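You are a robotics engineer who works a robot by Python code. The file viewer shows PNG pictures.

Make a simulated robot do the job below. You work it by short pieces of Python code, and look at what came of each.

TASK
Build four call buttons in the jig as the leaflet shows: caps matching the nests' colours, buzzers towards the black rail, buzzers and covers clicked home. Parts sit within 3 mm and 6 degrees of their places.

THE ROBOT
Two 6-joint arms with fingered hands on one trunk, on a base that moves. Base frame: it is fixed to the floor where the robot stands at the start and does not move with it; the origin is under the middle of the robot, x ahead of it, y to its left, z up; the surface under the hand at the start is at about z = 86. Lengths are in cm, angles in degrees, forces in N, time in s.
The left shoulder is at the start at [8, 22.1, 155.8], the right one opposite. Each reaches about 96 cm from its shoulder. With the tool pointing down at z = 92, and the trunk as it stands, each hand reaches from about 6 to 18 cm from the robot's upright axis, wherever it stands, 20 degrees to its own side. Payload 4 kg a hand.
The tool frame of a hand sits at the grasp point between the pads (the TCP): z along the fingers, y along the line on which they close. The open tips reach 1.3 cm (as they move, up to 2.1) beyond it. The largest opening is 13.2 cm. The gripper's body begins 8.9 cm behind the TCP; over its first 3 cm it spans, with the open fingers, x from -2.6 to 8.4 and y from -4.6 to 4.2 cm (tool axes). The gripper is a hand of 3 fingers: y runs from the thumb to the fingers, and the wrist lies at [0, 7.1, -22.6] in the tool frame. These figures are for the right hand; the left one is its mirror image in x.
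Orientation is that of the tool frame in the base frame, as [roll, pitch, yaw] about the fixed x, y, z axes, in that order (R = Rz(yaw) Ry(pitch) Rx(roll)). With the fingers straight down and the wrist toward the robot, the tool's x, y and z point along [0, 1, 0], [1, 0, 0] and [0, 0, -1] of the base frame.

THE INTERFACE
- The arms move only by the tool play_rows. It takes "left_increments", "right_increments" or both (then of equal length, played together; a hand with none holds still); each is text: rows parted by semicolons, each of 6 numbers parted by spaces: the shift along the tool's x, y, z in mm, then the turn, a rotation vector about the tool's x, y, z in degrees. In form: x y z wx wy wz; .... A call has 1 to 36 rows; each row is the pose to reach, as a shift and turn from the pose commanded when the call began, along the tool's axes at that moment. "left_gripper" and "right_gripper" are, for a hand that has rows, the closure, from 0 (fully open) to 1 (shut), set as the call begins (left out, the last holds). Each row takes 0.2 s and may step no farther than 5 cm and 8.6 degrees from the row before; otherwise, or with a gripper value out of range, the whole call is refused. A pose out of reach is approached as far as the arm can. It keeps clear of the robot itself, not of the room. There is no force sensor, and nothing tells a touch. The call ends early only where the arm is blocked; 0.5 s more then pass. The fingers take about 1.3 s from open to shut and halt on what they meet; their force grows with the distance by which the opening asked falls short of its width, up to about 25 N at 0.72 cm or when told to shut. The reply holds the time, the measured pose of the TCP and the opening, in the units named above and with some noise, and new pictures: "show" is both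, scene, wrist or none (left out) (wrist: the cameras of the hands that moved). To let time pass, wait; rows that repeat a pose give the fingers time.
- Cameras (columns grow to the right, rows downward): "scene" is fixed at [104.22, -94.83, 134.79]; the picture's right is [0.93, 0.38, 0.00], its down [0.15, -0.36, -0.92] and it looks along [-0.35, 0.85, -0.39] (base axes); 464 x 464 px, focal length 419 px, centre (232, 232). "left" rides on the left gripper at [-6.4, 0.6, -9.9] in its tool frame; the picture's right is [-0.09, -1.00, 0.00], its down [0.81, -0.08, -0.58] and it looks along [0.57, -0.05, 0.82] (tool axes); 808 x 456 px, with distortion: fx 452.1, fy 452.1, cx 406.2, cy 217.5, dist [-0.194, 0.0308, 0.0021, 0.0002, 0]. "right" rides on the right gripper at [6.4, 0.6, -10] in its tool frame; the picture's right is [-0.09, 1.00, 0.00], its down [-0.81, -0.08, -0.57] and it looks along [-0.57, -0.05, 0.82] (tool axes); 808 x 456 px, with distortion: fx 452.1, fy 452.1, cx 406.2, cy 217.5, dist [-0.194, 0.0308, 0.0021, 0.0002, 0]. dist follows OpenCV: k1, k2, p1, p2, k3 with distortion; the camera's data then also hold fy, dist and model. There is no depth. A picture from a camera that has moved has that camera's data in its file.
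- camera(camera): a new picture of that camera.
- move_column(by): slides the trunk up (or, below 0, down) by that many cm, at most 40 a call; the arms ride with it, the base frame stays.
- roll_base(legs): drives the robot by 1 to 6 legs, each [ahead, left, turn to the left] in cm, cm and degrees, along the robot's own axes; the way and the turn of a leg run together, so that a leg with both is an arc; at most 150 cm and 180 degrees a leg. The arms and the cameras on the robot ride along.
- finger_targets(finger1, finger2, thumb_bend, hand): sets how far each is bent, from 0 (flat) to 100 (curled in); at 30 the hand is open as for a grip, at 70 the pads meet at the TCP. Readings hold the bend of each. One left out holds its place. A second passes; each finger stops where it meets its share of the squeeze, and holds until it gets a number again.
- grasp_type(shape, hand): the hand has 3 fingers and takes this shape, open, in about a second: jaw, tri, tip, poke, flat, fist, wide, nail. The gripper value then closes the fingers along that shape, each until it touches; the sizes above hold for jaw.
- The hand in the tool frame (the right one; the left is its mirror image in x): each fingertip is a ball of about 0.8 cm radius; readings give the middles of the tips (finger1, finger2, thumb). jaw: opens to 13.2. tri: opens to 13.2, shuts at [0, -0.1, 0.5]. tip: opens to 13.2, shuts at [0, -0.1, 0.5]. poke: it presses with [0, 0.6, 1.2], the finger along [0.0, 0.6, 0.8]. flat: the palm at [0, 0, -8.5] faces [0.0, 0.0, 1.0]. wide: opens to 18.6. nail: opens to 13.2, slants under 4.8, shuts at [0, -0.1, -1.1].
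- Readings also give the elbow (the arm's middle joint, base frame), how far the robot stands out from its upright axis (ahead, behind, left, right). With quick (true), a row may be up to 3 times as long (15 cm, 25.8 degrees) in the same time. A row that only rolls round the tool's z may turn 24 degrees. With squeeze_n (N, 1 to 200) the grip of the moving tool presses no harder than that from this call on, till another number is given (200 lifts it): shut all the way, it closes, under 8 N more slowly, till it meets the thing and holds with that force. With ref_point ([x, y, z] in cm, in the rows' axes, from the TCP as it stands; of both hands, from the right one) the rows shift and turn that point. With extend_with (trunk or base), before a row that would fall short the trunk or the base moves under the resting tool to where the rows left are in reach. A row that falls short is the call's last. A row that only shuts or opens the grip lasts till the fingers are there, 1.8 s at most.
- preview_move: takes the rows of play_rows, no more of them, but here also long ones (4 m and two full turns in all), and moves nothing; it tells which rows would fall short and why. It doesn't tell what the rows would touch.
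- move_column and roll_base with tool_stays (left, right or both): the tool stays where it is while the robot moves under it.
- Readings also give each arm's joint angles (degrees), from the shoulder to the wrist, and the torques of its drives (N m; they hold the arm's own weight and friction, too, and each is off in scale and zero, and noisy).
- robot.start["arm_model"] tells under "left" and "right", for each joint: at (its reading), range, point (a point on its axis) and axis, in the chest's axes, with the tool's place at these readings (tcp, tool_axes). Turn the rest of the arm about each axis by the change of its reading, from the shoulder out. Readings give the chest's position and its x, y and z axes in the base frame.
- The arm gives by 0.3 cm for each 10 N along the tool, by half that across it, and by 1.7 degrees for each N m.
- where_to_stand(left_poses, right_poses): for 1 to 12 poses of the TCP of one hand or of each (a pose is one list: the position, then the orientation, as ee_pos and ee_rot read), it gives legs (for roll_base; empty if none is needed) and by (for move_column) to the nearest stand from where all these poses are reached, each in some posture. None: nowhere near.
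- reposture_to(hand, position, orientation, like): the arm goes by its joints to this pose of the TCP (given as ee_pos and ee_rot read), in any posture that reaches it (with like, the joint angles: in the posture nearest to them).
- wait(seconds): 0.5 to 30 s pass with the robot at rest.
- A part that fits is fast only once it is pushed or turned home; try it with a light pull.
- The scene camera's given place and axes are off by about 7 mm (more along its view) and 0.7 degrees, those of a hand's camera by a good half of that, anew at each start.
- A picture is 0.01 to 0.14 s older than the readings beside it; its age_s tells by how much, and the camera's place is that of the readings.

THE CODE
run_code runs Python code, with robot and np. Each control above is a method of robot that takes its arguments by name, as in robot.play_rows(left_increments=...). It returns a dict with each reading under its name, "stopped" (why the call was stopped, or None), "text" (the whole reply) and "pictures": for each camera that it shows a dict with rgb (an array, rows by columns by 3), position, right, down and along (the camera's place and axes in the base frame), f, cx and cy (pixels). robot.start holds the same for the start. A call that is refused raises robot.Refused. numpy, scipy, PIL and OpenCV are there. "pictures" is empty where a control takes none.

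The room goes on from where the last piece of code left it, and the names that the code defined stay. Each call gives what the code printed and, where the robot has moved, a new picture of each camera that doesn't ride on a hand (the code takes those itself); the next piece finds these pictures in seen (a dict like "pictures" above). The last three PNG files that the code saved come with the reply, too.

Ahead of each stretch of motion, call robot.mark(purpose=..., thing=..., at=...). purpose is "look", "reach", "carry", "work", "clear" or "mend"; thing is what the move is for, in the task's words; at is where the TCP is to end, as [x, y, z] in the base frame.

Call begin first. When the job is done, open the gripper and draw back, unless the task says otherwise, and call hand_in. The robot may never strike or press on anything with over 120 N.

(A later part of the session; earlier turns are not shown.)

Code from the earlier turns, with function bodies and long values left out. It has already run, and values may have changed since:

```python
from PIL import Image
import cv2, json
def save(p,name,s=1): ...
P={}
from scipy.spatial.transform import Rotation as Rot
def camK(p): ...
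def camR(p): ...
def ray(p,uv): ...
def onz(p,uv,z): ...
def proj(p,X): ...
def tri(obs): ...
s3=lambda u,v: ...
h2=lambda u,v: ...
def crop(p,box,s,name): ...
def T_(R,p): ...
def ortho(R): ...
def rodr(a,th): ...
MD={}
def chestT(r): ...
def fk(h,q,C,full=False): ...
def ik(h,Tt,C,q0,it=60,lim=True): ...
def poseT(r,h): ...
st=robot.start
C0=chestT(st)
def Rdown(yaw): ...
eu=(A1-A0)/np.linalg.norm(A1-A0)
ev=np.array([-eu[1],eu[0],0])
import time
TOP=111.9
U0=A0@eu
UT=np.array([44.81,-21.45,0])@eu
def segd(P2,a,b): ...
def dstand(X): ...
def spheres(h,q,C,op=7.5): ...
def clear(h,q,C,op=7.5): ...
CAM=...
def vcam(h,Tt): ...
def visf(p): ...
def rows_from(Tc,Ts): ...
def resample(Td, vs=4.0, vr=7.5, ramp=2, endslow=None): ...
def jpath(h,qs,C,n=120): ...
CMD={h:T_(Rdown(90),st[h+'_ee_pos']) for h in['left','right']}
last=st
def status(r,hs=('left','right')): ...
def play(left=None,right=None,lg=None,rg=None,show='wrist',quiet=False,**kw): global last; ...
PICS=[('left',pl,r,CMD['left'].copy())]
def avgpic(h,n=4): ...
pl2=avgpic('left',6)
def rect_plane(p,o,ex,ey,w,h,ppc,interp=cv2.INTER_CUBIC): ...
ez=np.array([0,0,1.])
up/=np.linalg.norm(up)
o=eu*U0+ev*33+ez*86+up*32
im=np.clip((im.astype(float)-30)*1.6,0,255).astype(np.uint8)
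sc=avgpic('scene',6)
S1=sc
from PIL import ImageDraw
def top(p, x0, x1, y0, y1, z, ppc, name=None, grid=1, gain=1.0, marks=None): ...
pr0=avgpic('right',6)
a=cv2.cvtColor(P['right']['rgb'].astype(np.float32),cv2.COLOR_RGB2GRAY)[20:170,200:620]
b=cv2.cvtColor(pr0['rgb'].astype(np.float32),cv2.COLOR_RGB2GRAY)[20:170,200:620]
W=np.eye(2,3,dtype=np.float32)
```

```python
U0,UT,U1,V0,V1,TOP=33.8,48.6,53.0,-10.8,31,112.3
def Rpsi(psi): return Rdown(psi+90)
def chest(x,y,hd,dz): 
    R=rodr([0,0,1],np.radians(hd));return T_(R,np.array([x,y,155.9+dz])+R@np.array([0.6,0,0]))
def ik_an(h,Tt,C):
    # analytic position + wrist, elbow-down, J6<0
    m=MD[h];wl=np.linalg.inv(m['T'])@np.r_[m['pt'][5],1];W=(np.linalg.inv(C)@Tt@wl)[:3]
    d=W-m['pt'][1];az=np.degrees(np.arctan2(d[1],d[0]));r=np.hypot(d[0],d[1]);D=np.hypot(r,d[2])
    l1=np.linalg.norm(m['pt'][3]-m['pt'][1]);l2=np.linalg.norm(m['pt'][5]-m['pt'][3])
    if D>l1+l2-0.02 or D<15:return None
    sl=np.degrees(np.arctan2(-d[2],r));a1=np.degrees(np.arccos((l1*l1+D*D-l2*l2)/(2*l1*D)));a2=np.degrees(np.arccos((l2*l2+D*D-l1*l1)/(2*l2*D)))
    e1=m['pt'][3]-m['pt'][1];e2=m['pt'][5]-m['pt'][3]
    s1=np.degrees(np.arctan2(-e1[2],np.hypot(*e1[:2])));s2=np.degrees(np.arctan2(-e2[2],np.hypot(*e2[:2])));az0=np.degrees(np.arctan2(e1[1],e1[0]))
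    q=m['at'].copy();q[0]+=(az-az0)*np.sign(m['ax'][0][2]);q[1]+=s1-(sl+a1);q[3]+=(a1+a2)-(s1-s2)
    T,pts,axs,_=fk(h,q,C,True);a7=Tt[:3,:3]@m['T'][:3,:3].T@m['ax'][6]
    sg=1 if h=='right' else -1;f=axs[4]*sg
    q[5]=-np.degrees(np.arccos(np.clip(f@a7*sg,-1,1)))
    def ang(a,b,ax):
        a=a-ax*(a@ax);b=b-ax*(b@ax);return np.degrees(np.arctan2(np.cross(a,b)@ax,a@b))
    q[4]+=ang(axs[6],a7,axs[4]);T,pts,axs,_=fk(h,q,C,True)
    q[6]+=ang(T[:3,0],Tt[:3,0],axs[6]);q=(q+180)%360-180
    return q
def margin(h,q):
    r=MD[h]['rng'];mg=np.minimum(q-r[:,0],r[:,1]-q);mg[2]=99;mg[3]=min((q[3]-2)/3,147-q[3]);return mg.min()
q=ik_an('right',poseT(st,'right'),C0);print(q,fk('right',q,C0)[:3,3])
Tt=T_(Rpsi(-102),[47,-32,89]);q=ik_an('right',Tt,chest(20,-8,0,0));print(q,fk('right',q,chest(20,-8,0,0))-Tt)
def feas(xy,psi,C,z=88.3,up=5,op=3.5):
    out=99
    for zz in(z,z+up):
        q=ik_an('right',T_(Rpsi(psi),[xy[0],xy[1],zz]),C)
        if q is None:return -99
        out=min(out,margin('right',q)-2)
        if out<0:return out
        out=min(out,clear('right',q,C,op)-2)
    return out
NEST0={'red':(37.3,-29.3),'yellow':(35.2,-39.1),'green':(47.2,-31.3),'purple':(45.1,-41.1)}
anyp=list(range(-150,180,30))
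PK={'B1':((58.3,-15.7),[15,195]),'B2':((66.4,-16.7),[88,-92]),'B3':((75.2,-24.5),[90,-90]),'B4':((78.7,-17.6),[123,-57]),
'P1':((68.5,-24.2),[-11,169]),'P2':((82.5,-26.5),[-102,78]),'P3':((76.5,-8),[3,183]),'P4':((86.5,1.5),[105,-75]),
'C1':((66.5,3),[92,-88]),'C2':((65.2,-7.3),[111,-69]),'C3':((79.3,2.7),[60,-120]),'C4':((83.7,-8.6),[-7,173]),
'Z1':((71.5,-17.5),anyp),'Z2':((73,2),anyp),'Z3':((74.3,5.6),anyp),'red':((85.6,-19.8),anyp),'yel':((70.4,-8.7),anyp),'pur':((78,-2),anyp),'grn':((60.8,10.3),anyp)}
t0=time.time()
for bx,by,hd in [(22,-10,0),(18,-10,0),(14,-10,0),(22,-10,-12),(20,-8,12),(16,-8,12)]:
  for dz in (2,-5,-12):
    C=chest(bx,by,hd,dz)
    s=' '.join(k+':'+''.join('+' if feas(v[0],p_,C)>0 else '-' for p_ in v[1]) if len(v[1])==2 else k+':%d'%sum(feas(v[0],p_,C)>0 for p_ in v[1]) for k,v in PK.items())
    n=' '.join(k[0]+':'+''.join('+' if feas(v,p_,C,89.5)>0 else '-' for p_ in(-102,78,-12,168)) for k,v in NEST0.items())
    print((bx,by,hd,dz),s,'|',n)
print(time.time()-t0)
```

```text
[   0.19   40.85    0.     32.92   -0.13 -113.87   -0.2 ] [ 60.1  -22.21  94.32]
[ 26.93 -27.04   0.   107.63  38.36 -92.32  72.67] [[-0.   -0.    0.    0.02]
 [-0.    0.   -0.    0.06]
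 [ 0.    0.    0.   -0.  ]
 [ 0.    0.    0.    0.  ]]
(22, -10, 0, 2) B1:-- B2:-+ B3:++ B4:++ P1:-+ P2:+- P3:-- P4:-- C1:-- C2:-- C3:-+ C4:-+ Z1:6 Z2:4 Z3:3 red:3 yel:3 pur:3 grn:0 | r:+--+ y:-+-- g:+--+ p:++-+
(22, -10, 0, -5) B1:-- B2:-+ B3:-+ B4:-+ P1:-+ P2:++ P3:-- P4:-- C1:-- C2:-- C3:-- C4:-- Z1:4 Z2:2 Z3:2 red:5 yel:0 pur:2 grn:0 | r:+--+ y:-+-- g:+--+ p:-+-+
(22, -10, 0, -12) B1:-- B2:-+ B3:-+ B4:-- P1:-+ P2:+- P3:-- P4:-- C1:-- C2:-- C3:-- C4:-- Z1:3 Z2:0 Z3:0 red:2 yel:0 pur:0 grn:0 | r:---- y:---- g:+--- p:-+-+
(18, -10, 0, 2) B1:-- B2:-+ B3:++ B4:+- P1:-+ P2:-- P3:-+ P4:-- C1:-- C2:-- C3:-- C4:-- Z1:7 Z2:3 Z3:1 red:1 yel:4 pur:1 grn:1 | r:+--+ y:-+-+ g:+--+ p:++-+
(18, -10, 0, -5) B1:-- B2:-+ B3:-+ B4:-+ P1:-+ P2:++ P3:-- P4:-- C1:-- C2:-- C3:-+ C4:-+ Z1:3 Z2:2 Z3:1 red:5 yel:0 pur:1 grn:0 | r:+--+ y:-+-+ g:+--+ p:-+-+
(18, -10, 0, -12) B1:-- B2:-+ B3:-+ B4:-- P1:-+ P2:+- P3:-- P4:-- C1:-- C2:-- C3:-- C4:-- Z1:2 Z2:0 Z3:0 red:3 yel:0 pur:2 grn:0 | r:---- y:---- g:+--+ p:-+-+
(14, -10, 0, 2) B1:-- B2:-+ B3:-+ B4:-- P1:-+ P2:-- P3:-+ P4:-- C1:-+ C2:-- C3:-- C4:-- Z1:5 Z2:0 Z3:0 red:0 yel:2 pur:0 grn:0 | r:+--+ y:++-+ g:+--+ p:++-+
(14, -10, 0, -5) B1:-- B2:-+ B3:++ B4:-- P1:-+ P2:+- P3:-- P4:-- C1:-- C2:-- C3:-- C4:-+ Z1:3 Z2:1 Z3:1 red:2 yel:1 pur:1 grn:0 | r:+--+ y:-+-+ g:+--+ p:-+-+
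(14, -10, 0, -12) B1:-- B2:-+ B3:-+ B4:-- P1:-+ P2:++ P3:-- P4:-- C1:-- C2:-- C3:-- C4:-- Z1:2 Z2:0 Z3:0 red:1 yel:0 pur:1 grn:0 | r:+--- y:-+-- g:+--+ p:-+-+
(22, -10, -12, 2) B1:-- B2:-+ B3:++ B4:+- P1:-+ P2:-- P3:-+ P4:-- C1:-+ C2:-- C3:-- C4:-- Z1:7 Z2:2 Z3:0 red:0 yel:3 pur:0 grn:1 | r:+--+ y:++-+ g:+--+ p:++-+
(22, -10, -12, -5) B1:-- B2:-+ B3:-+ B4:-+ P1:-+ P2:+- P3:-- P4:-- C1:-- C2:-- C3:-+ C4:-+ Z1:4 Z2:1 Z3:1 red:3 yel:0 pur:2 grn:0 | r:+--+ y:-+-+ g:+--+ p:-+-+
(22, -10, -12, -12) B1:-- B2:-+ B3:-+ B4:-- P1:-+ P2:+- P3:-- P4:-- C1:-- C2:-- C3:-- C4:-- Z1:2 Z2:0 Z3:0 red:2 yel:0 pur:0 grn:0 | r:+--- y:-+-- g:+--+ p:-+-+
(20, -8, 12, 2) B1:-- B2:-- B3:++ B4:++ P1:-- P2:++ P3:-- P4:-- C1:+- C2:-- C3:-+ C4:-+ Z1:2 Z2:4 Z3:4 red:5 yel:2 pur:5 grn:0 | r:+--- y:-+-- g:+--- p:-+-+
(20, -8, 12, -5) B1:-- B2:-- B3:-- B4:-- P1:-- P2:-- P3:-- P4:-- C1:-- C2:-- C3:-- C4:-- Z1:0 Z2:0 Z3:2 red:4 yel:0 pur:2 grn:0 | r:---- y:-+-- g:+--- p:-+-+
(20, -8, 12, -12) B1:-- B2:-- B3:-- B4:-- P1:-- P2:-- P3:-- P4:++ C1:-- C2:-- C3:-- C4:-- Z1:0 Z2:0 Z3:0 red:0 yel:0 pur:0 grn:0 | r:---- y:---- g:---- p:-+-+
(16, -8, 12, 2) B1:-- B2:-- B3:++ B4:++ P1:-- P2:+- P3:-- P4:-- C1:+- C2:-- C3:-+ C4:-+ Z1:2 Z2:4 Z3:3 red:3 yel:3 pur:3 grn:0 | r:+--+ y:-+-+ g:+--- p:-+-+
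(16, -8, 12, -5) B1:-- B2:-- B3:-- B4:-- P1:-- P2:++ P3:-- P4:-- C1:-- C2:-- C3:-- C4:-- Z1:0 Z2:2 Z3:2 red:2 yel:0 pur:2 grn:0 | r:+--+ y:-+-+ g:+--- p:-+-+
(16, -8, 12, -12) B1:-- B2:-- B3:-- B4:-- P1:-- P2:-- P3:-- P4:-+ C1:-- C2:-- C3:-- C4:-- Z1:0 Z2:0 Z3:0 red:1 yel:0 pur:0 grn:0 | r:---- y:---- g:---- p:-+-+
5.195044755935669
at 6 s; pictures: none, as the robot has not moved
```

```python
def feas2(h,xy,psi,C,z=88.3,up=4,op=3.5):
    cl=99
    for zz in(z,z+up):
        q=ik_an(h,T_(Rpsi(psi),[xy[0],xy[1],zz]),C)
        if q is None or margin(h,q)<3:return -99
        if zz==z:cl=clear(h,q,C,op)
    return cl
q=ik_an('left',poseT(last,'left'),chestT(last));print(q,last['left_joint angles'])
STANDS=[(*(eu*u+ev*v)[:2],hd,dz) for u in range(6,30,3) for v in(-12,-6,0) for hd in(-42,-27,-12,3,18) for dz in(2,-4,-10,-16)]
print(len(STANDS));t0=time.time()
FE={}
for h in['right','left']:
  for si,s_ in enumerate(STANDS):
    C=chest(*s_)
    for k,v in PK.items():
        for p_ in v[1]:FE[h,si,k,p_]=feas2(h,v[0],p_,C)
    for k,v in NEST0.items():
        for p_ in(-102,78,-12,168):FE[h,si,'n'+k,p_]=feas2(h,v,p_,C,89.3)
print(time.time()-t0)
for h in['right','left']:
  for k,v in PK.items():
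    o=[]
    for p_ in v[1]:
        a=np.array([FE[h,si,k,p_] for si in range(len(STANDS))]);b=a.argmax();s_=STANDS[b]
        o.append((round(a.max(),1),p_,int((a>2.5).sum()),(round(s_[0]),round(s_[1]),s_[2],s_[3])))
    o.sort(reverse=True);print(h,k,[tuple(map(lambda z:z if isinstance(z,tuple) else float(z),x)) for x in o[:3]])
```

```text
[  3.69 -44.     0.   143.02  66.49 -81.52  27.45] [3.7, -44.9, 0.0, 143.3, 66.7, -81.2, 26.7]
480
199.5605616569519
right B1 [(-1.7, 195.0, 0.0, (21, -17, 18, -16)), (-99.0, 15.0, 0.0, (3, -13, -42, 2))]
right B2 [(7.7, -92.0, 196.0, (24, -17, 3, 2)), (5.7, 88.0, 11.0, (18, -16, -12, 2))]
right B3 [(15.2, -90.0, 192.0, (18, -16, -12, 2)), (11.3, 90.0, 70.0, (15, -15, 3, 2))]
right B4 [(16.6, -57.0, 72.0, (21, -17, 3, 2)), (10.4, 123.0, 54.0, (18, -16, 3, 2))]
right P1 [(6.9, 169.0, 203.0, (24, -17, 3, 2)), (-99.0, -11.0, 0.0, (3, -13, -42, 2))]
right P2 [(18.2, -102.0, 135.0, (24, -17, -12, 2)), (17.0, 78.0, 55.0, (21, -4, 3, 2))]
right P3 [(13.9, 3.0, 1.0, (24, -17, 18, 2)), (6.7, 183.0, 26.0, (15, -3, -12, 2))]
right P4 [(19.2, -75.0, 43.0, (25, -11, 18, 2)), (16.6, 105.0, 17.0, (26, -6, 18, 2))]
right C1 [(5.8, 92.0, 11.0, (24, -17, 18, 2)), (5.8, -88.0, 15.0, (24, -17, -12, 2))]
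right C2 [(6.2, -69.0, 30.0, (18, -4, -27, 2)), (5.0, 111.0, 8.0, (12, -15, 3, 2))]
right C3 [(9.9, -120.0, 45.0, (18, -16, 18, 2)), (-99.0, 60.0, 0.0, (3, -13, -42, 2))]
right C4 [(20.2, -7.0, 1.0, (23, -5, 18, 2)), (11.7, 173.0, 48.0, (24, -17, 3, 2))]
right Z1 [(13.3, -30.0, 28.0, (24, -17, -12, 2)), (11.3, 60.0, 21.0, (18, -16, 3, 2)), (11.3, -60.0, 128.0, (21, -17, -12, 2))]
right Z2 [(12.9, -30.0, 39.0, (24, -17, 3, -4)), (12.3, 0.0, 4.0, (22, -11, 18, 2)), (10.7, -60.0, 46.0, (18, -16, 18, 2))]
right Z3 [(13.6, 0.0, 2.0, (21, -4, 18, 2)), (13.1, -30.0, 29.0, (22, -11, 18, 2)), (12.7, -60.0, 43.0, (25, -11, 3, 2))]
right red [(20.1, -60.0, 56.0, (21, -17, 18, 2)), (19.3, 30.0, 1.0, (23, -5, 18, 2)), (18.4, -30.0, 2.0, (23, -5, 18, 2))]
right yel [(12.2, 0.0, 3.0, (24, -17, 3, 2)), (10.8, -30.0, 48.0, (16, -10, 3, 2)), (10.3, -60.0, 74.0, (19, -10, -12, 2))]
right pur [(15.1, 0.0, 2.0, (21, -4, 18, 2)), (14.6, -60.0, 44.0, (16, -10, 18, 2)), (13.7, -30.0, 31.0, (18, -16, 18, -4))]
right grn [(3.2, -90.0, 3.0, (15, -15, 3, 2)), (3.1, -60.0, 15.0, (24, -17, 3, 2)), (1.9, -30.0, 0.0, (24, -17, 18, 2))]
left B1 [(4.4, 15.0, 4.0, (9, -2, -12, 2)), (-1.8, 195.0, 0.0, (8, -8, 18, 2))]
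left B2 [(5.6, -92.0, 17.0, (18, -4, -12, 2)), (4.6, 88.0, 7.0, (5, -7, -12, 2))]
left B3 [(12.4, -90.0, 42.0, (21, -17, -12, 2)), (10.0, 90.0, 51.0, (22, -11, 3, 2))]
left B4 [(12.2, -57.0, 2.0, (12, -15, -42, 2)), (7.9, 123.0, 38.0, (25, -11, 18, 2))]
left P1 [(12.4, -11.0, 4.0, (26, -6, -12, 2)), (4.7, 169.0, 5.0, (3, -13, -12, 2))]
left P2 [(16.4, -102.0, 48.0, (25, -11, -27, 2)), (15.0, 78.0, 60.0, (25, -11, -12, 2))]
left P3 [(4.3, 183.0, 10.0, (19, -10, 18, 2)), (-99.0, 3.0, 0.0, (3, -13, -42, 2))]
left P4 [(17.1, -75.0, 68.0, (13, -9, -42, 2)), (11.8, 105.0, 78.0, (18, -16, -12, 2))]
left C1 [(3.5, -88.0, 3.0, (18, -4, 18, 2)), (1.6, 92.0, 0.0, (12, -15, 18, 2))]
left C2 [(5.3, -69.0, 11.0, (23, -5, 18, 2)), (2.7, 111.0, 1.0, (6, -1, 3, 2))]
left C3 [(10.6, 60.0, 64.0, (9, -14, -42, 2)), (5.2, -120.0, 25.0, (26, -6, 18, 2))]
left C4 [(8.6, 173.0, 36.0, (25, -11, 18, 2)), (-99.0, -7.0, 0.0, (3, -13, -42, 2))]
left Z1 [(11.2, 0.0, 7.0, (19, -10, -12, 2)), (10.7, 30.0, 56.0, (16, -10, -12, 2)), (10.2, -90.0, 42.0, (15, -3, -27, 2))]
left Z2 [(8.5, 30.0, 19.0, (12, -15, -12, 2)), (8.0, -30.0, 1.0, (5, -7, -42, 2)), (7.2, 60.0, 18.0, (15, -15, 3, 2))]
left Z3 [(9.2, 30.0, 11.0, (13, -9, -12, 2)), (9.2, -30.0, 3.0, (6, -1, -42, 2)), (8.1, -60.0, 35.0, (6, -14, -27, 2))]
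left red [(19.3, 30.0, 27.0, (19, -10, -42, 2)), (19.3, -60.0, 4.0, (18, -16, -42, 2)), (17.9, 60.0, 74.0, (23, -5, -27, 2))]
left yel [(8.7, -60.0, 12.0, (13, -9, -12, 2)), (8.5, 30.0, 39.0, (26, -6, 18, 2)), (8.5, 0.0, 2.0, (23, -5, 3, 2))]
left pur [(12.3, 30.0, 23.0, (9, -14, -42, 2)), (12.3, -30.0, 1.0, (9, -14, -42, 2)), (12.3, -60.0, 44.0, (26, -6, 3, 2))]
left grn [(2.5, 30.0, 1.0, (12, -15, 18, 2)), (1.9, -30.0, 0.0, (6, -14, 3, 2)), (1.5, 60.0, 0.0, (3, -13, 3, 2))]
at 6 s; pictures: none, as the robot has not moved
```

```python
wrap=lambda a:(a+180)%360-180
AX={'B1':105,'B2':-2,'B3':0,'B4':33,'P1':79,'P2':-12,'P3':93,'P4':195,'C1':2,'C2':21,'C3':-30,'C4':83}
STANDS=[(*(eu*u+ev*v)[:2],hd,dz) for u in (15,18,21,24,27) for v in(-10,-5) for hd in(-20,-12,-4,4,12,20) for dz in(2,-2,-7)]
t0=time.time();OK={}
for si,s_ in enumerate(STANDS):
    C=chest(*s_)
    ne={(k,p_):feas2('right',v,p_,C,89.3) for k,v in NEST0.items() for p_ in(-102,78,-12,168)}
    d={}
    for k,v in PK.items():
        if k in AX:
            d[k]={o:feas2('right',v[0],AX[k]+o,C) for o in(-90,90,0,180)}
        else: d[k]={o:feas2('right',v[0],o,C) for o in(-120,-90,-60,-30,60,90,120,150)}
    OK[si]=(ne,d)
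print(time.time()-t0)
def show(si,th=2):
    ne,d=OK[si];s_=STANDS[si]
    return str((round(s_[0]),round(s_[1]),s_[2],s_[3]))+' '+' '.join(k+':'+(''.join('+' if x>th else '-' for x in d[k].values()) if k in AX else str(sum(x>th for x in d[k].values()))) for k in d)+' | '+' '.join(k[0]+':'+''.join('+' if ne[k,p_]>th else '-' for p_ in(-102,78,-12,168)) for k in NEST0)
sc_=[(sum(max(d[k].values())>2 for k in d)+sum(max(ne[k,p_] for p_ in(-102,78))>2 for k in NEST0),si) for si,(ne,d) in OK.items()]
sc_.sort(reverse=True)
for n,si in sc_[:22]:print(n,show(si))
```

```text
43.44923639297485
22 (24, -15, 4, 2) B1:---+ B2:+--+ B3:++-+ B4:++-+ P1:-+++ P2:++-+ P3:-+-+ P4:---- C1:+--- C2:+--- C3:+--- C4:-+-+ Z1:7 Z2:4 Z3:2 red:4 yel:6 pur:3 grn:1 | r:+--- y:-+-- g:+--+ p:++-+
21 (24, -15, 12, 2) B1:---+ B2:+--+ B3:++-+ B4:++-+ P1:-+++ P2:++-+ P3:++++ P4:---- C1:-++- C2:+--- C3:+--- C4:-+-+ Z1:7 Z2:6 Z3:4 red:6 yel:6 pur:5 grn:1 | r:---- y:-++- g:+--+ p:++-+
21 (22, -10, 12, 2) B1:---+ B2:+--- B3:++-+ B4:++-+ P1:-+-+ P2:++-+ P3:--++ P4:--+- C1:-++- C2:---- C3:+--+ C4:-+-+ Z1:3 Z2:5 Z3:4 red:6 yel:3 pur:5 grn:0 | r:+--- y:-++- g:+--+ p:-+-+
20 (25, -10, 4, 2) B1:---+ B2:+--- B3:++-+ B4:++-+ P1:-+++ P2:++-+ P3:+-++ P4:---- C1:-++- C2:---- C3:+--+ C4:-+-+ Z1:4 Z2:6 Z3:4 red:6 yel:4 pur:5 grn:0 | r:+--- y:-++- g:+--+ p:-+-+
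20 (25, -10, -12, -2) B1:---+ B2:+--- B3:++-+ B4:++-+ P1:-+-+ P2:++-+ P3:--++ P4:---- C1:-+-- C2:---- C3:+--- C4:-+-+ Z1:3 Z2:2 Z3:2 red:4 yel:2 pur:3 grn:0 | r:+--+ y:-+-+ g:+--+ p:++-+
20 (24, -15, 20, 2) B1:---+ B2:+--+ B3:++-+ B4:++-+ P1:-+++ P2:++-+ P3:-+++ P4:--+- C1:--+- C2:+--- C3:+--+ C4:-+-+ Z1:6 Z2:7 Z3:5 red:8 yel:5 pur:7 grn:0 | r:---- y:--+- g:+--+ p:-+--
20 (24, -15, 12, -2) B1:---+ B2:+--+ B3:++-+ B4:++-+ P1:-+-+ P2:++-+ P3:--++ P4:--+- C1:---- C2:+--- C3:+--+ C4:-+-+ Z1:4 Z2:4 Z3:4 red:8 yel:4 pur:6 grn:0 | r:---- y:-+-- g:+--+ p:-+-+
20 (24, -15, 4, -2) B1:---+ B2:+--+ B3:++-+ B4:++-+ P1:-+-+ P2:++-+ P3:--++ P4:---- C1:-++- C2:+--- C3:+--- C4:-+-+ Z1:4 Z2:5 Z3:4 red:6 yel:4 pur:5 grn:0 | r:+--- y:---- g:+--+ p:++-+
20 (22, -10, 4, 2) B1:---+ B2:+--- B3:++-+ B4:++-+ P1:-+-+ P2:++-+ P3:--++ P4:---- C1:-++- C2:---- C3:+--- C4:-+-+ Z1:4 Z2:4 Z3:3 red:4 yel:3 pur:3 grn:0 | r:+--- y:-+-- g:+--+ p:++-+
20 (22, -10, -4, -2) B1:---+ B2:+--- B3:++-+ B4:+--+ P1:-+-+ P2:++-+ P3:--++ P4:---- C1:-++- C2:---- C3:+--- C4:-+-+ Z1:3 Z2:3 Z3:2 red:4 yel:1 pur:3 grn:0 | r:+--+ y:-+-+ g:+--+ p:-+-+
20 (21, -15, 20, 2) B1:---+ B2:+--- B3:++-+ B4:++-+ P1:-+++ P2:++-+ P3:--++ P4:--+- C1:-++- C2:---- C3:+--+ C4:-+-+ Z1:4 Z2:6 Z3:4 red:6 yel:5 pur:5 grn:0 | r:---- y:-++- g:+--+ p:-+-+
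20 (21, -15, 12, -2) B1:---+ B2:+--- B3:++-+ B4:++-+ P1:-+-+ P2:++-+ P3:--++ P4:--+- C1:---- C2:---- C3:+--+ C4:-+-+ Z1:3 Z2:3 Z3:3 red:6 yel:3 pur:4 grn:0 | r:+--- y:-+-- g:+--+ p:-+-+
20 (21, -15, 12, 2) B1:---+ B2:+--- B3:++-+ B4:++-+ P1:-+++ P2:++-+ P3:-+++ P4:---- C1:---- C2:+--- C3:+--- C4:-+-+ Z1:5 Z2:4 Z3:2 red:4 yel:5 pur:4 grn:0 | r:+--- y:-+-- g:+--+ p:++-+
20 (21, -15, 4, 2) B1:---+ B2:+--- B3:++-+ B4:++-+ P1:-+++ P2:+--+ P3:-+-+ P4:---- C1:---- C2:+--- C3:---- C4:-+-- Z1:5 Z2:2 Z3:1 red:2 yel:7 pur:2 grn:1 | r:+--+ y:-+-- g:+--+ p:++-+
20 (20, -9, 12, 2) B1:---+ B2:+--- B3:++-- B4:++-+ P1:-+-+ P2:++-+ P3:--++ P4:---- C1:-++- C2:---- C3:+--+ C4:-+-+ Z1:3 Z2:4 Z3:4 red:4 yel:3 pur:5 grn:0 | r:+--- y:-+-- g:+--+ p:-+-+
20 (19, -14, 20, 2) B1:---+ B2:+--- B3:++-+ B4:++-+ P1:-+++ P2:++-+ P3:--++ P4:---- C1:-++- C2:---- C3:+--- C4:-+-+ Z1:4 Z2:5 Z3:4 red:4 yel:4 pur:5 grn:0 | r:+--- y:-++- g:+--+ p:-+-+
20 (19, -14, 12, -2) B1:---+ B2:+--- B3:++-+ B4:++-+ P1:-+-+ P2:++-+ P3:--++ P4:---- C1:-++- C2:---- C3:+--- C4:-+-+ Z1:3 Z2:3 Z3:4 red:4 yel:2 pur:5 grn:0 | r:+--+ y:-+-- g:+--+ p:-+-+
20 (19, -14, 12, 2) B1:---+ B2:+--- B3:++-+ B4:++-+ P1:-+++ P2:+--+ P3:-+-+ P4:---- C1:---- C2:---- C3:+--- C4:-+-- Z1:5 Z2:4 Z3:2 red:2 yel:4 pur:3 grn:1 | r:+--+ y:-+-- g:+--+ p:++-+
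20 (13, -13, 20, -2) B1:---+ B2:+--- B3:++-+ B4:+--+ P1:-+-+ P2:++-+ P3:--++ P4:---- C1:-++- C2:---- C3:+--- C4:-+-+ Z1:3 Z2:2 Z3:2 red:3 yel:1 pur:3 grn:0 | r:+--+ y:-+-- g:+--+ p:-+-+
19 (25, -10, 12, 2) B1:---+ B2:+--- B3:++-+ B4:++-+ P1:-+++ P2:++-+ P3:--++ P4:--+- C1:--+- C2:---- C3:+--+ C4:-+-+ Z1:4 Z2:6 Z3:6 red:8 yel:3 pur:7 grn:0 | r:---- y:--+- g:+--+ p:-+-+
19 (25, -10, 4, -2) B1:---+ B2:+--- B3:++-+ B4:+--+ P1:-+-+ P2:++-+ P3:--+- P4:--+- C1:---- C2:---- C3:---+ C4:---+ Z1:3 Z2:4 Z3:4 red:7 yel:0 pur:4 grn:0 | r:+--- y:-+-- g:+--+ p:-+-+
19 (25, -10, -4, -2) B1:---+ B2:+--- B3:++-+ B4:+--+ P1:-+-+ P2:++-+ P3:--++ P4:---- C1:---- C2:---- C3:+--+ C4:-+-+ Z1:3 Z2:3 Z3:3 red:6 yel:1 pur:4 grn:0 | r:+--- y:-+-- g:+--+ p:-+-+
at 6 s; pictures: none, as the robot has not moved
```

```python
Cn=chestT(last);qL=np.array(last['left_joint angles'])
qp=np.array([8,-50,0,142,30,-25,-15.])
Q,Td=jpath('left',[qL,qp],Cn);d0=CMD['left'][:3,3]-Td[0][:3,3];Td=[T_(T[:3,:3],T[:3,3]+d0) for T in Td]
Cw=chest(24,-15,4,2.4);s=spheres('left',qp,Cw)
print(Td[-1][:3,3],fk('left',qp,Cw)[:3,3],clear('left',qp,Cw),(s[:,:3]@ev+s[:,3]).max(),(spheres('left',qp,Cn)[:,:3]@ev+s[:,3]).max())
rowsL=resample(Td);pv=robot.preview_move(left_increments=rows_from(CMD['left'],rowsL));print(len(rowsL),pv['text'])
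qR=np.array(last['right_joint angles'])
print([ (round(clear('right',qR,chest(24*t,-15*t,4*t,2.4)),1),round(clear('left',qp,chest(24*t,-15*t,4*t,2.4)),1)) for t in np.linspace(0,1,6)])
assert 'every row' in pv['text']
robot.mark(purpose='clear',thing='leaflet',at=[float(x) for x in rowsL[-1][:3,3]])
r=play(left=rowsL,show=None)
robot.mark(purpose='reach',thing='base shell of the first call button',at=[85,-33,96.7])
r1=robot.move_column(by=2.4);print(r1['text'])
```

```text
[ 40.03  23.66 127.03] [ 61.97  11.58 129.73] 8.935148839295252 27.359115944462705 34.861061005771404
14 every row is in reach
left fingertips at the last pose, as now bent (base frame): [[37.8, 24.5, 134.3], [37.8, 26.8, 133.6], [42.8, 21.8, 120.5]]
[(np.float64(4.9), np.float64(14.6)), (np.float64(9.7), np.float64(11.5)), (np.float64(12.7), np.float64(9.9)), (np.float64(15.1), np.float64(9.4)), (np.float64(17.5), np.float64(9.9)), (np.float64(20.9), np.float64(8.9))]
t 9.3 stopped None base [-0.32, -0.1, -0.1] chest [0.19, -0.11, 155.76]
left [39.8, 23.66, 127.11] [70.2, 16.1, 90.6] w 13.2 q [7.7, -49.9, 0.0, 142.1, 29.7, -24.9, -14.6] err [-0.23  0.    0.08] [ 0.04 -0.21 -0.15]
time_s: 10.4
left_ee_pos: [39.77, 23.75, 129.5]
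left_ee_rot: [70.3, 16.2, 90.7]
left_width: 13.2
left_shape: jaw
left_bend: [30.0, 30.0, 30.0]
left_fingertips: [[-1.12, 7.39, 0.56], [1.23, 7.39, 0.49], [0.0, -7.52, 0.34]]
left_joint angles: [7.4, -49.9, 0.0, 142.2, 29.2, -24.9, -13.9]
left_joint torques: [1.16, -4.57, 1.52, 7.93, 0.24, 0.93, -0.03]
left_elbow: [-17.86, 18.55, 131.02]
right_ee_pos: [59.92, -22.13, 96.63]
right_ee_rot: [-179.8, 0.0, 90.0]
right_width: 13.18
right_shape: jaw
right_bend: [30.0, 30.0, 30.0]
right_fingertips: [[1.17, 7.41, 0.46], [-1.19, 7.36, 0.54], [-0.01, -7.53, 0.39]]
right_joint angles: [0.0, 39.5, 0.0, 36.1, 0.0, -115.6, 0.0]
right_joint torques: [1.05, 24.46, 0.86, 4.02, -0.09, -0.39, -0.18]
right_elbow: [34.62, -22.01, 131.37]
trunk travel left (down, up): [-83.5, 0.5]
robot x, y, heading: [-0.32, -0.1, -0.1]
stands out: [72.6, 29.0, 30.1, 29.3]
chest position: [0.25, -0.05, 158.15]
chest axes: [[1.0, 0.0, -0.0017], [0.0, 1.0, 0.0001], [0.0017, -0.0001, 1.0]]
at 10 s; pictures: scene
```

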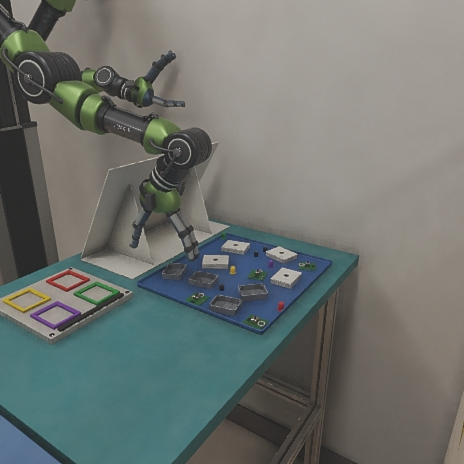

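```python
CMD['left'][2,3]+=2.4;CMD['right'][2,3]+=2.4;last=r1
def snap(h='right',n=4):
    p=avgpic(h,n);p['cmd']=CMD[h].copy();p['meas']=poseT(last,h);p['r']=last;PICS.append((h,p,last,CMD[h].copy()));p['id']=len(PICS)-1;return p
pr1=snap()
def baseT(r):
    x,y,hd=r['robot x, y, heading'];return T_(rodr([0,0,1],np.radians(hd)),[x,y,0])
# arc leg: ahead/left along the robot's own axes while turning
th=np.radians(4);A=np.array([[np.sin(th),np.cos(th)-1],[1-np.cos(th),np.sin(th)]])/th
leg=np.linalg.solve(A,[23.7,-14.8]);print(leg)
B0=baseT(last)
r=robot.roll_base(legs=[[float(leg[0]),float(leg[1]),4.0]]);print(r['text'])
B1=baseT(r)
for h in CMD:CMD[h]=B1@np.linalg.inv(B0)@CMD[h]
last=r;status(r)
pr2=snap();save(pr2,'right.png',2);pl3=snap('left');save(pl3,'left.png',1)
```

```text
[ 23.17 -15.62]
time_s: 13.1
left_ee_pos: [61.21, 11.51, 129.63]
left_ee_rot: [70.1, 16.3, 94.3]
left_width: 13.2
left_shape: jaw
left_bend: [30.0, 30.0, 30.0]
left_fingertips: [[-1.12, 7.39, 0.56], [1.23, 7.39, 0.49], [0.0, -7.52, 0.34]]
left_joint angles: [7.6, -50.0, 0.0, 142.3, 29.6, -24.9, -14.3]
left_joint torques: [1.53, -4.3, 1.35, 7.81, 0.22, 0.79, -0.02]
left_elbow: [3.96, 2.92, 131.03]
right_ee_pos: [84.11, -32.89, 96.78]
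right_ee_rot: [-179.9, 0.0, 93.7]
right_width: 13.18
right_shape: jaw
right_bend: [30.0, 30.0, 30.0]
right_fingertips: [[1.17, 7.41, 0.46], [-1.19, 7.36, 0.54], [-0.01, -7.53, 0.39]]
right_joint angles: [0.0, 39.2, 0.0, 36.6, 0.0, -115.8, 0.0]
right_joint torques: [0.6, 25.16, 0.87, 3.69, -0.09, -0.17, -0.19]
right_elbow: [59.33, -34.59, 131.41]
trunk travel left (down, up): [-83.3, 0.7]
robot x, y, heading: [23.07, -15.01, 3.7]
stands out: [72.5, 29.0, 30.1, 29.2]
chest position: [23.16, -14.57, 157.96]
chest axes: [[0.998, 0.0631, -0.001], [-0.0631, 0.998, 0.0], [0.001, 0.0001, 1.0]]
t 13.1 stopped None base [23.07, -15.01, 3.7] chest [23.16, -14.57, 157.96]
left [61.21, 11.51, 129.63] [70.1, 16.3, 94.3] w 13.2 q [7.6, -50.0, 0.0, 142.3, 29.6, -24.9, -14.3] err [-0.55  0.14  0.2 ] [-0.03 -0.23 -0.37]
right [84.11, -32.89, 96.78] [-179.9, 0.0, 93.7] w 13.18 q [0.0, 39.2, 0.0, 36.6, 0.0, -115.8, 0.0] err [-0.71  0.19  0.06] [0.1 0.  0.1]
at 13 s; pictures: scene, right.png, left.png
```

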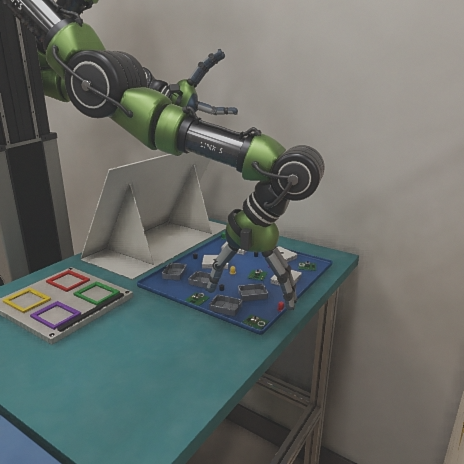

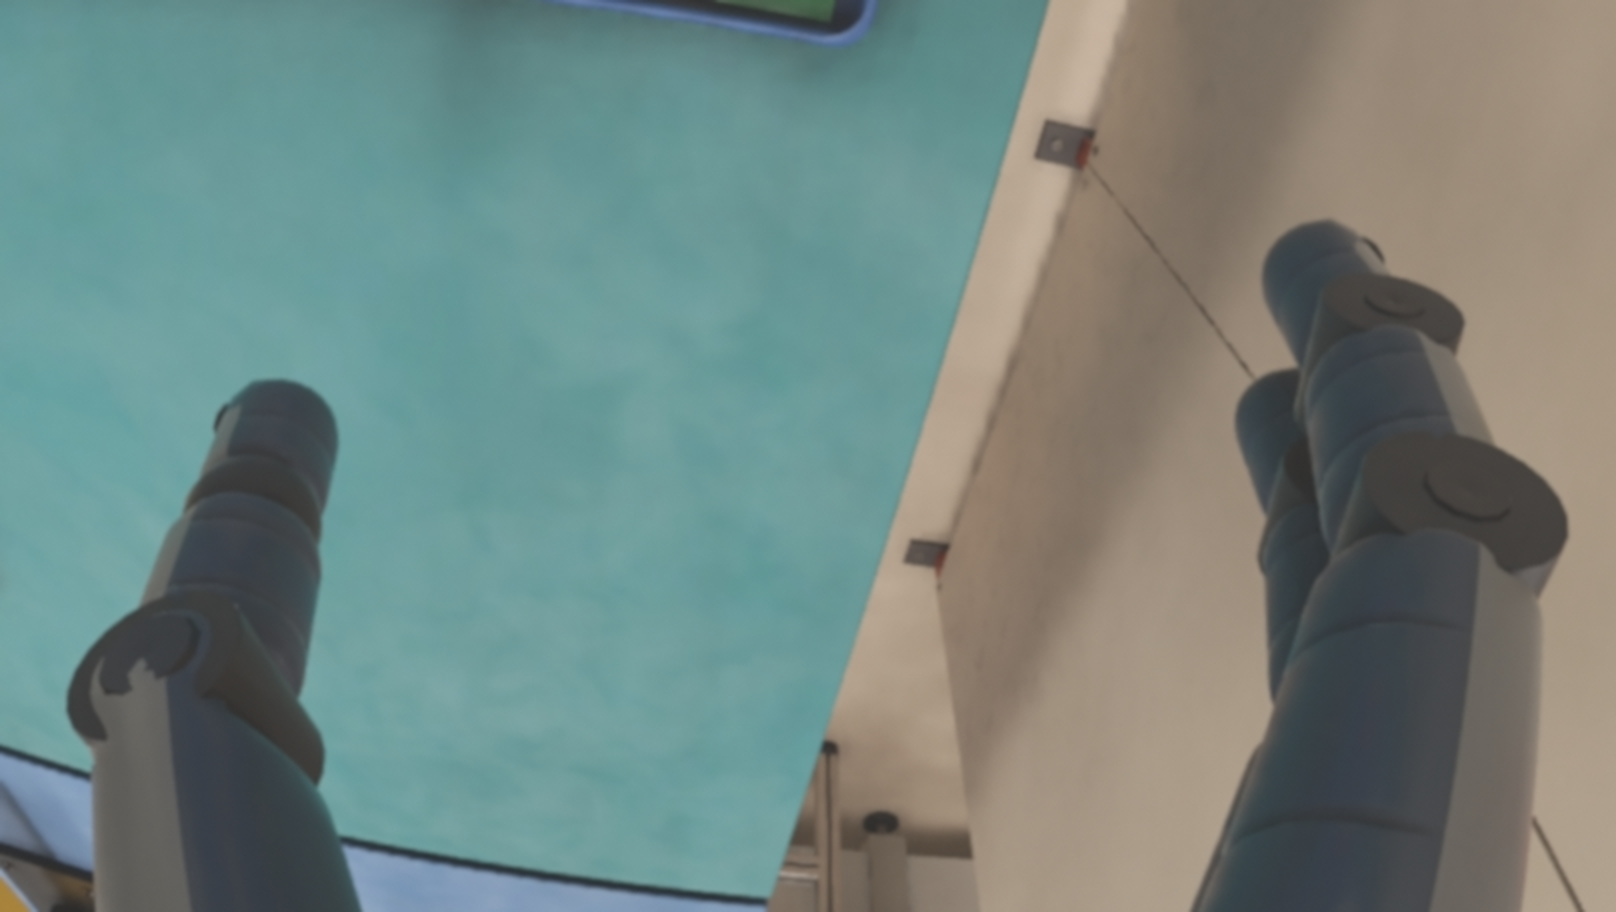

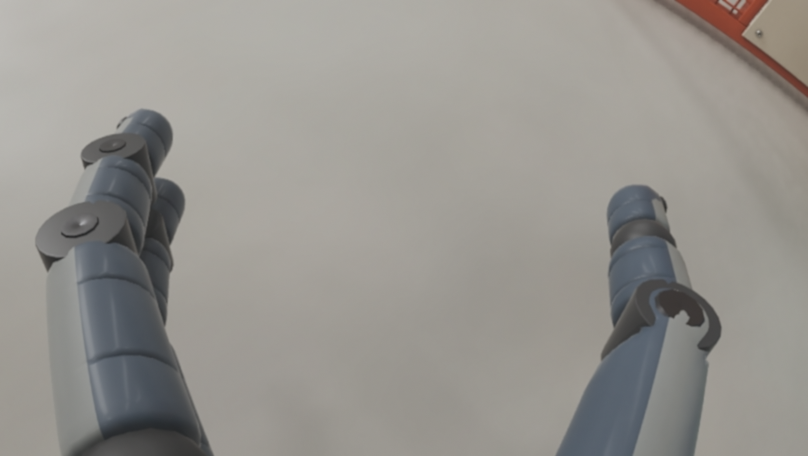

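```python
CMD['right']=T_(Rdown(93.7),[84.15,-32.9,96.75]);CMD['left']=T_(CMD['left'][:3,:3],[61.4,11.5,129.55])
CH=chest(22.75,-14.75,3.7,2.2)
def IK(Tt,h='right',C=None):
    C=CH if C is None else C
    q=ik_an(h,Tt,C)
    if q is None: raise Exception('out of reach')
    q,e=ik(h,Tt,C,q,it=10,lim=False);return q
def shift(T,d): return T_(T[:3,:3],T[:3,3]+np.array(d,float))
def line(Ta,Tb,n=20):
    rv=Rot.from_matrix(Tb[:3,:3]@Ta[:3,:3].T).as_rotvec()
    return [T_(Rot.from_rotvec(rv*t).as_matrix()@Ta[:3,:3],Ta[:3,3]+t*(Tb[:3,3]-Ta[:3,3])) for t in np.linspace(0,1,n)]
def smooth(Td,k):
    # round the corners of a dense path (k: half window in samples)
    Pp=np.array([T[:3,3] for T in Td]);Qq=Rot.from_matrix(np.array([T[:3,:3] for T in Td])).as_quat()
    for i in range(1,len(Qq)):
        if Qq[i]@Qq[i-1]<0:Qq[i]*=-1
    X=np.c_[Pp,Qq];Y=X.copy();n=len(X)
    for i in range(n):
        w=min(k,i,n-1-i);Y[i]=X[i-w:i+w+1].mean(0)
    return [T_(Rot.from_quat(y[3:]).as_matrix(),y[:3]) for y in Y]
def even(Td,step=0.25):
    Pp=np.array([T[:3,3] for T in Td]);Rs=Rot.from_matrix(np.array([T[:3,:3] for T in Td]))
    c=np.r_[0,np.cumsum(np.maximum(np.hypot(np.linalg.norm(np.diff(Pp,axis=0),axis=1),np.degrees((Rs[:-1].inv()*Rs[1:]).magnitude())*0.2),1e-7))]
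    from scipy.spatial.transform import Slerp
    sl=Slerp(c,Rs);s=np.linspace(0,c[-1],max(3,int(c[-1]/step)+1));s[-1]=c[-1]
    return [T_(R,p) for R,p in zip(sl(s).as_matrix(),np.c_[[np.interp(s,c,Pp[:,k]) for k in range(3)]].T)]
def check(Ts,op=4,verbose=True):
    qs=[ik_an('right',T,CH) for T in Ts]
    if any(q is None for q in qs):print('UNREACHABLE rows',[i for i,q in enumerate(qs) if q is None]);return False
    qs=np.array(qs);mg=[margin('right',q) for q in qs];cl=[clear('right',q,CH,op) for q in qs]
    zl=[min((T[:3,:3]@np.array(p)+T[:3,3])[2] for p in[(0,-op,.4),(1.2,op,.5),(-1.2,op,.5)])-0.8 for T in Ts]
    dq=np.abs(np.diff(qs,axis=0)).max(0) if len(qs)>1 else 0
    if verbose:print('rows',len(Ts),'joint margin %.1f'%min(mg),'stand clear %.1f'%min(cl),'max dq',np.round(dq),'tilt %.0f'%max(np.degrees(np.arccos(min(1,-T[2,2]))) for T in Ts),'\n low z',np.round(zl,1),'\n q end',qs[-1].round())
    return min(mg)>-1 and min(cl)>1
qa=np.array(last['right_joint angles'],float);qa[5]=-114.8
Tg=T_(Rpsi(-57),[80.5,-15.2,99]);qg=IK(Tg)
Q,Td=jpath('right',[IK(CMD['right']),qg],CH);Td[0]=CMD['right'];Td[-1]=Tg
rowsR=resample(Td);check(rowsR,7.5)
qL=IK(CMD['left'],'left');print(qL)
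qp=np.array([-2,-28,0,141,28,-25,-15.]);Q,Td=jpath('left',[qL,qp],CH);rowsL=resample(Td);s=spheres('left',qp,CH);print(len(rowsL),Td[-1][:3,3],(s[:,:3]@ev+s[:,3]).max(),clear('left',qp,CH),(s[:,2]-s[:,3]).min())
n=max(len(rowsL),len(rowsR));pad=lambda a,n:list(a)+[a[-1]]*(n-len(a))
print(robot.preview_move(left_increments=rows_from(CMD['left'],pad(rowsL,n)),right_increments=rows_from(CMD['right'],pad(rowsR,n)))['text'])
```

```text
rows 11 joint margin 0.8 stand clear 10.7 max dq [1. 2. 0. 3. 4. 2. 8.] tilt 8 
 low z [95.3 95.  94.6 94.4 94.5 94.7 95.2 95.9 96.7 97.4 97.7] 
 q end [-12.  26.   0.  62.  39. -99.  76.]
[  6.1  -49.02   0.   141.85  25.16 -24.89  -9.78]
7 [ 69.83   6.39 142.43] 25.360991739652434 15.255072428022968 117.19185388442776
every row is in reach
left fingertips at the last pose, as now bent (base frame): [[65.2, 7.1, 148.5], [65.6, 9.4, 148.1], [74.6, 4.5, 137.2]]
right fingertips at the last pose, as now bent (base frame): [[85.5, -20.8, 98.5], [83.5, -22.1, 98.5], [76.4, -9.0, 98.6]]
at 13 s; pictures: scene
```

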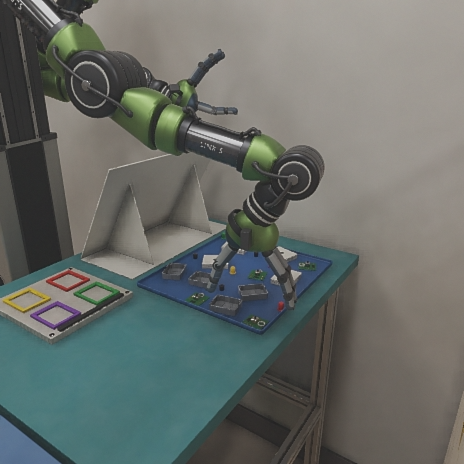

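```python
S2=avgpic('scene',6)
def mark(purpose,thing,T): robot.mark(purpose=purpose,thing=thing,at=[round(float(x),1) for x in (T[:3,3] if np.ndim(T)==2 else T)])
mark('reach','base shell',Tg)
r=play(left=rowsL,right=rowsR,show=None)
p=snap();pA=p;save(p,'right.png',2)
top(p,50,92,-32,16,86.5,28,'a.png',2,1.2)
```

```text
t 16.3 stopped None base [23.05, -15.0, 3.7] chest [23.15, -14.65, 158.03]
left [69.77, 6.4, 142.43] [49.4, 10.8, 80.0] w 13.2 q [-2.1, -28.9, 0.0, 141.9, 28.2, -24.8, -15.0] err [-0.06  0.01  0.  ] [ 0.24  0.07 -0.23]
right [80.74, -15.21, 99.09] [-179.9, 0.3, 33.2] w 13.18 q [-12.5, 26.3, 0.0, 62.7, 38.6, -100.2, 76.3] err [ 0.24 -0.01  0.09] [ 0.1 -0.3 -0.2]
at 16 s; pictures: scene, right.png, a.png
```

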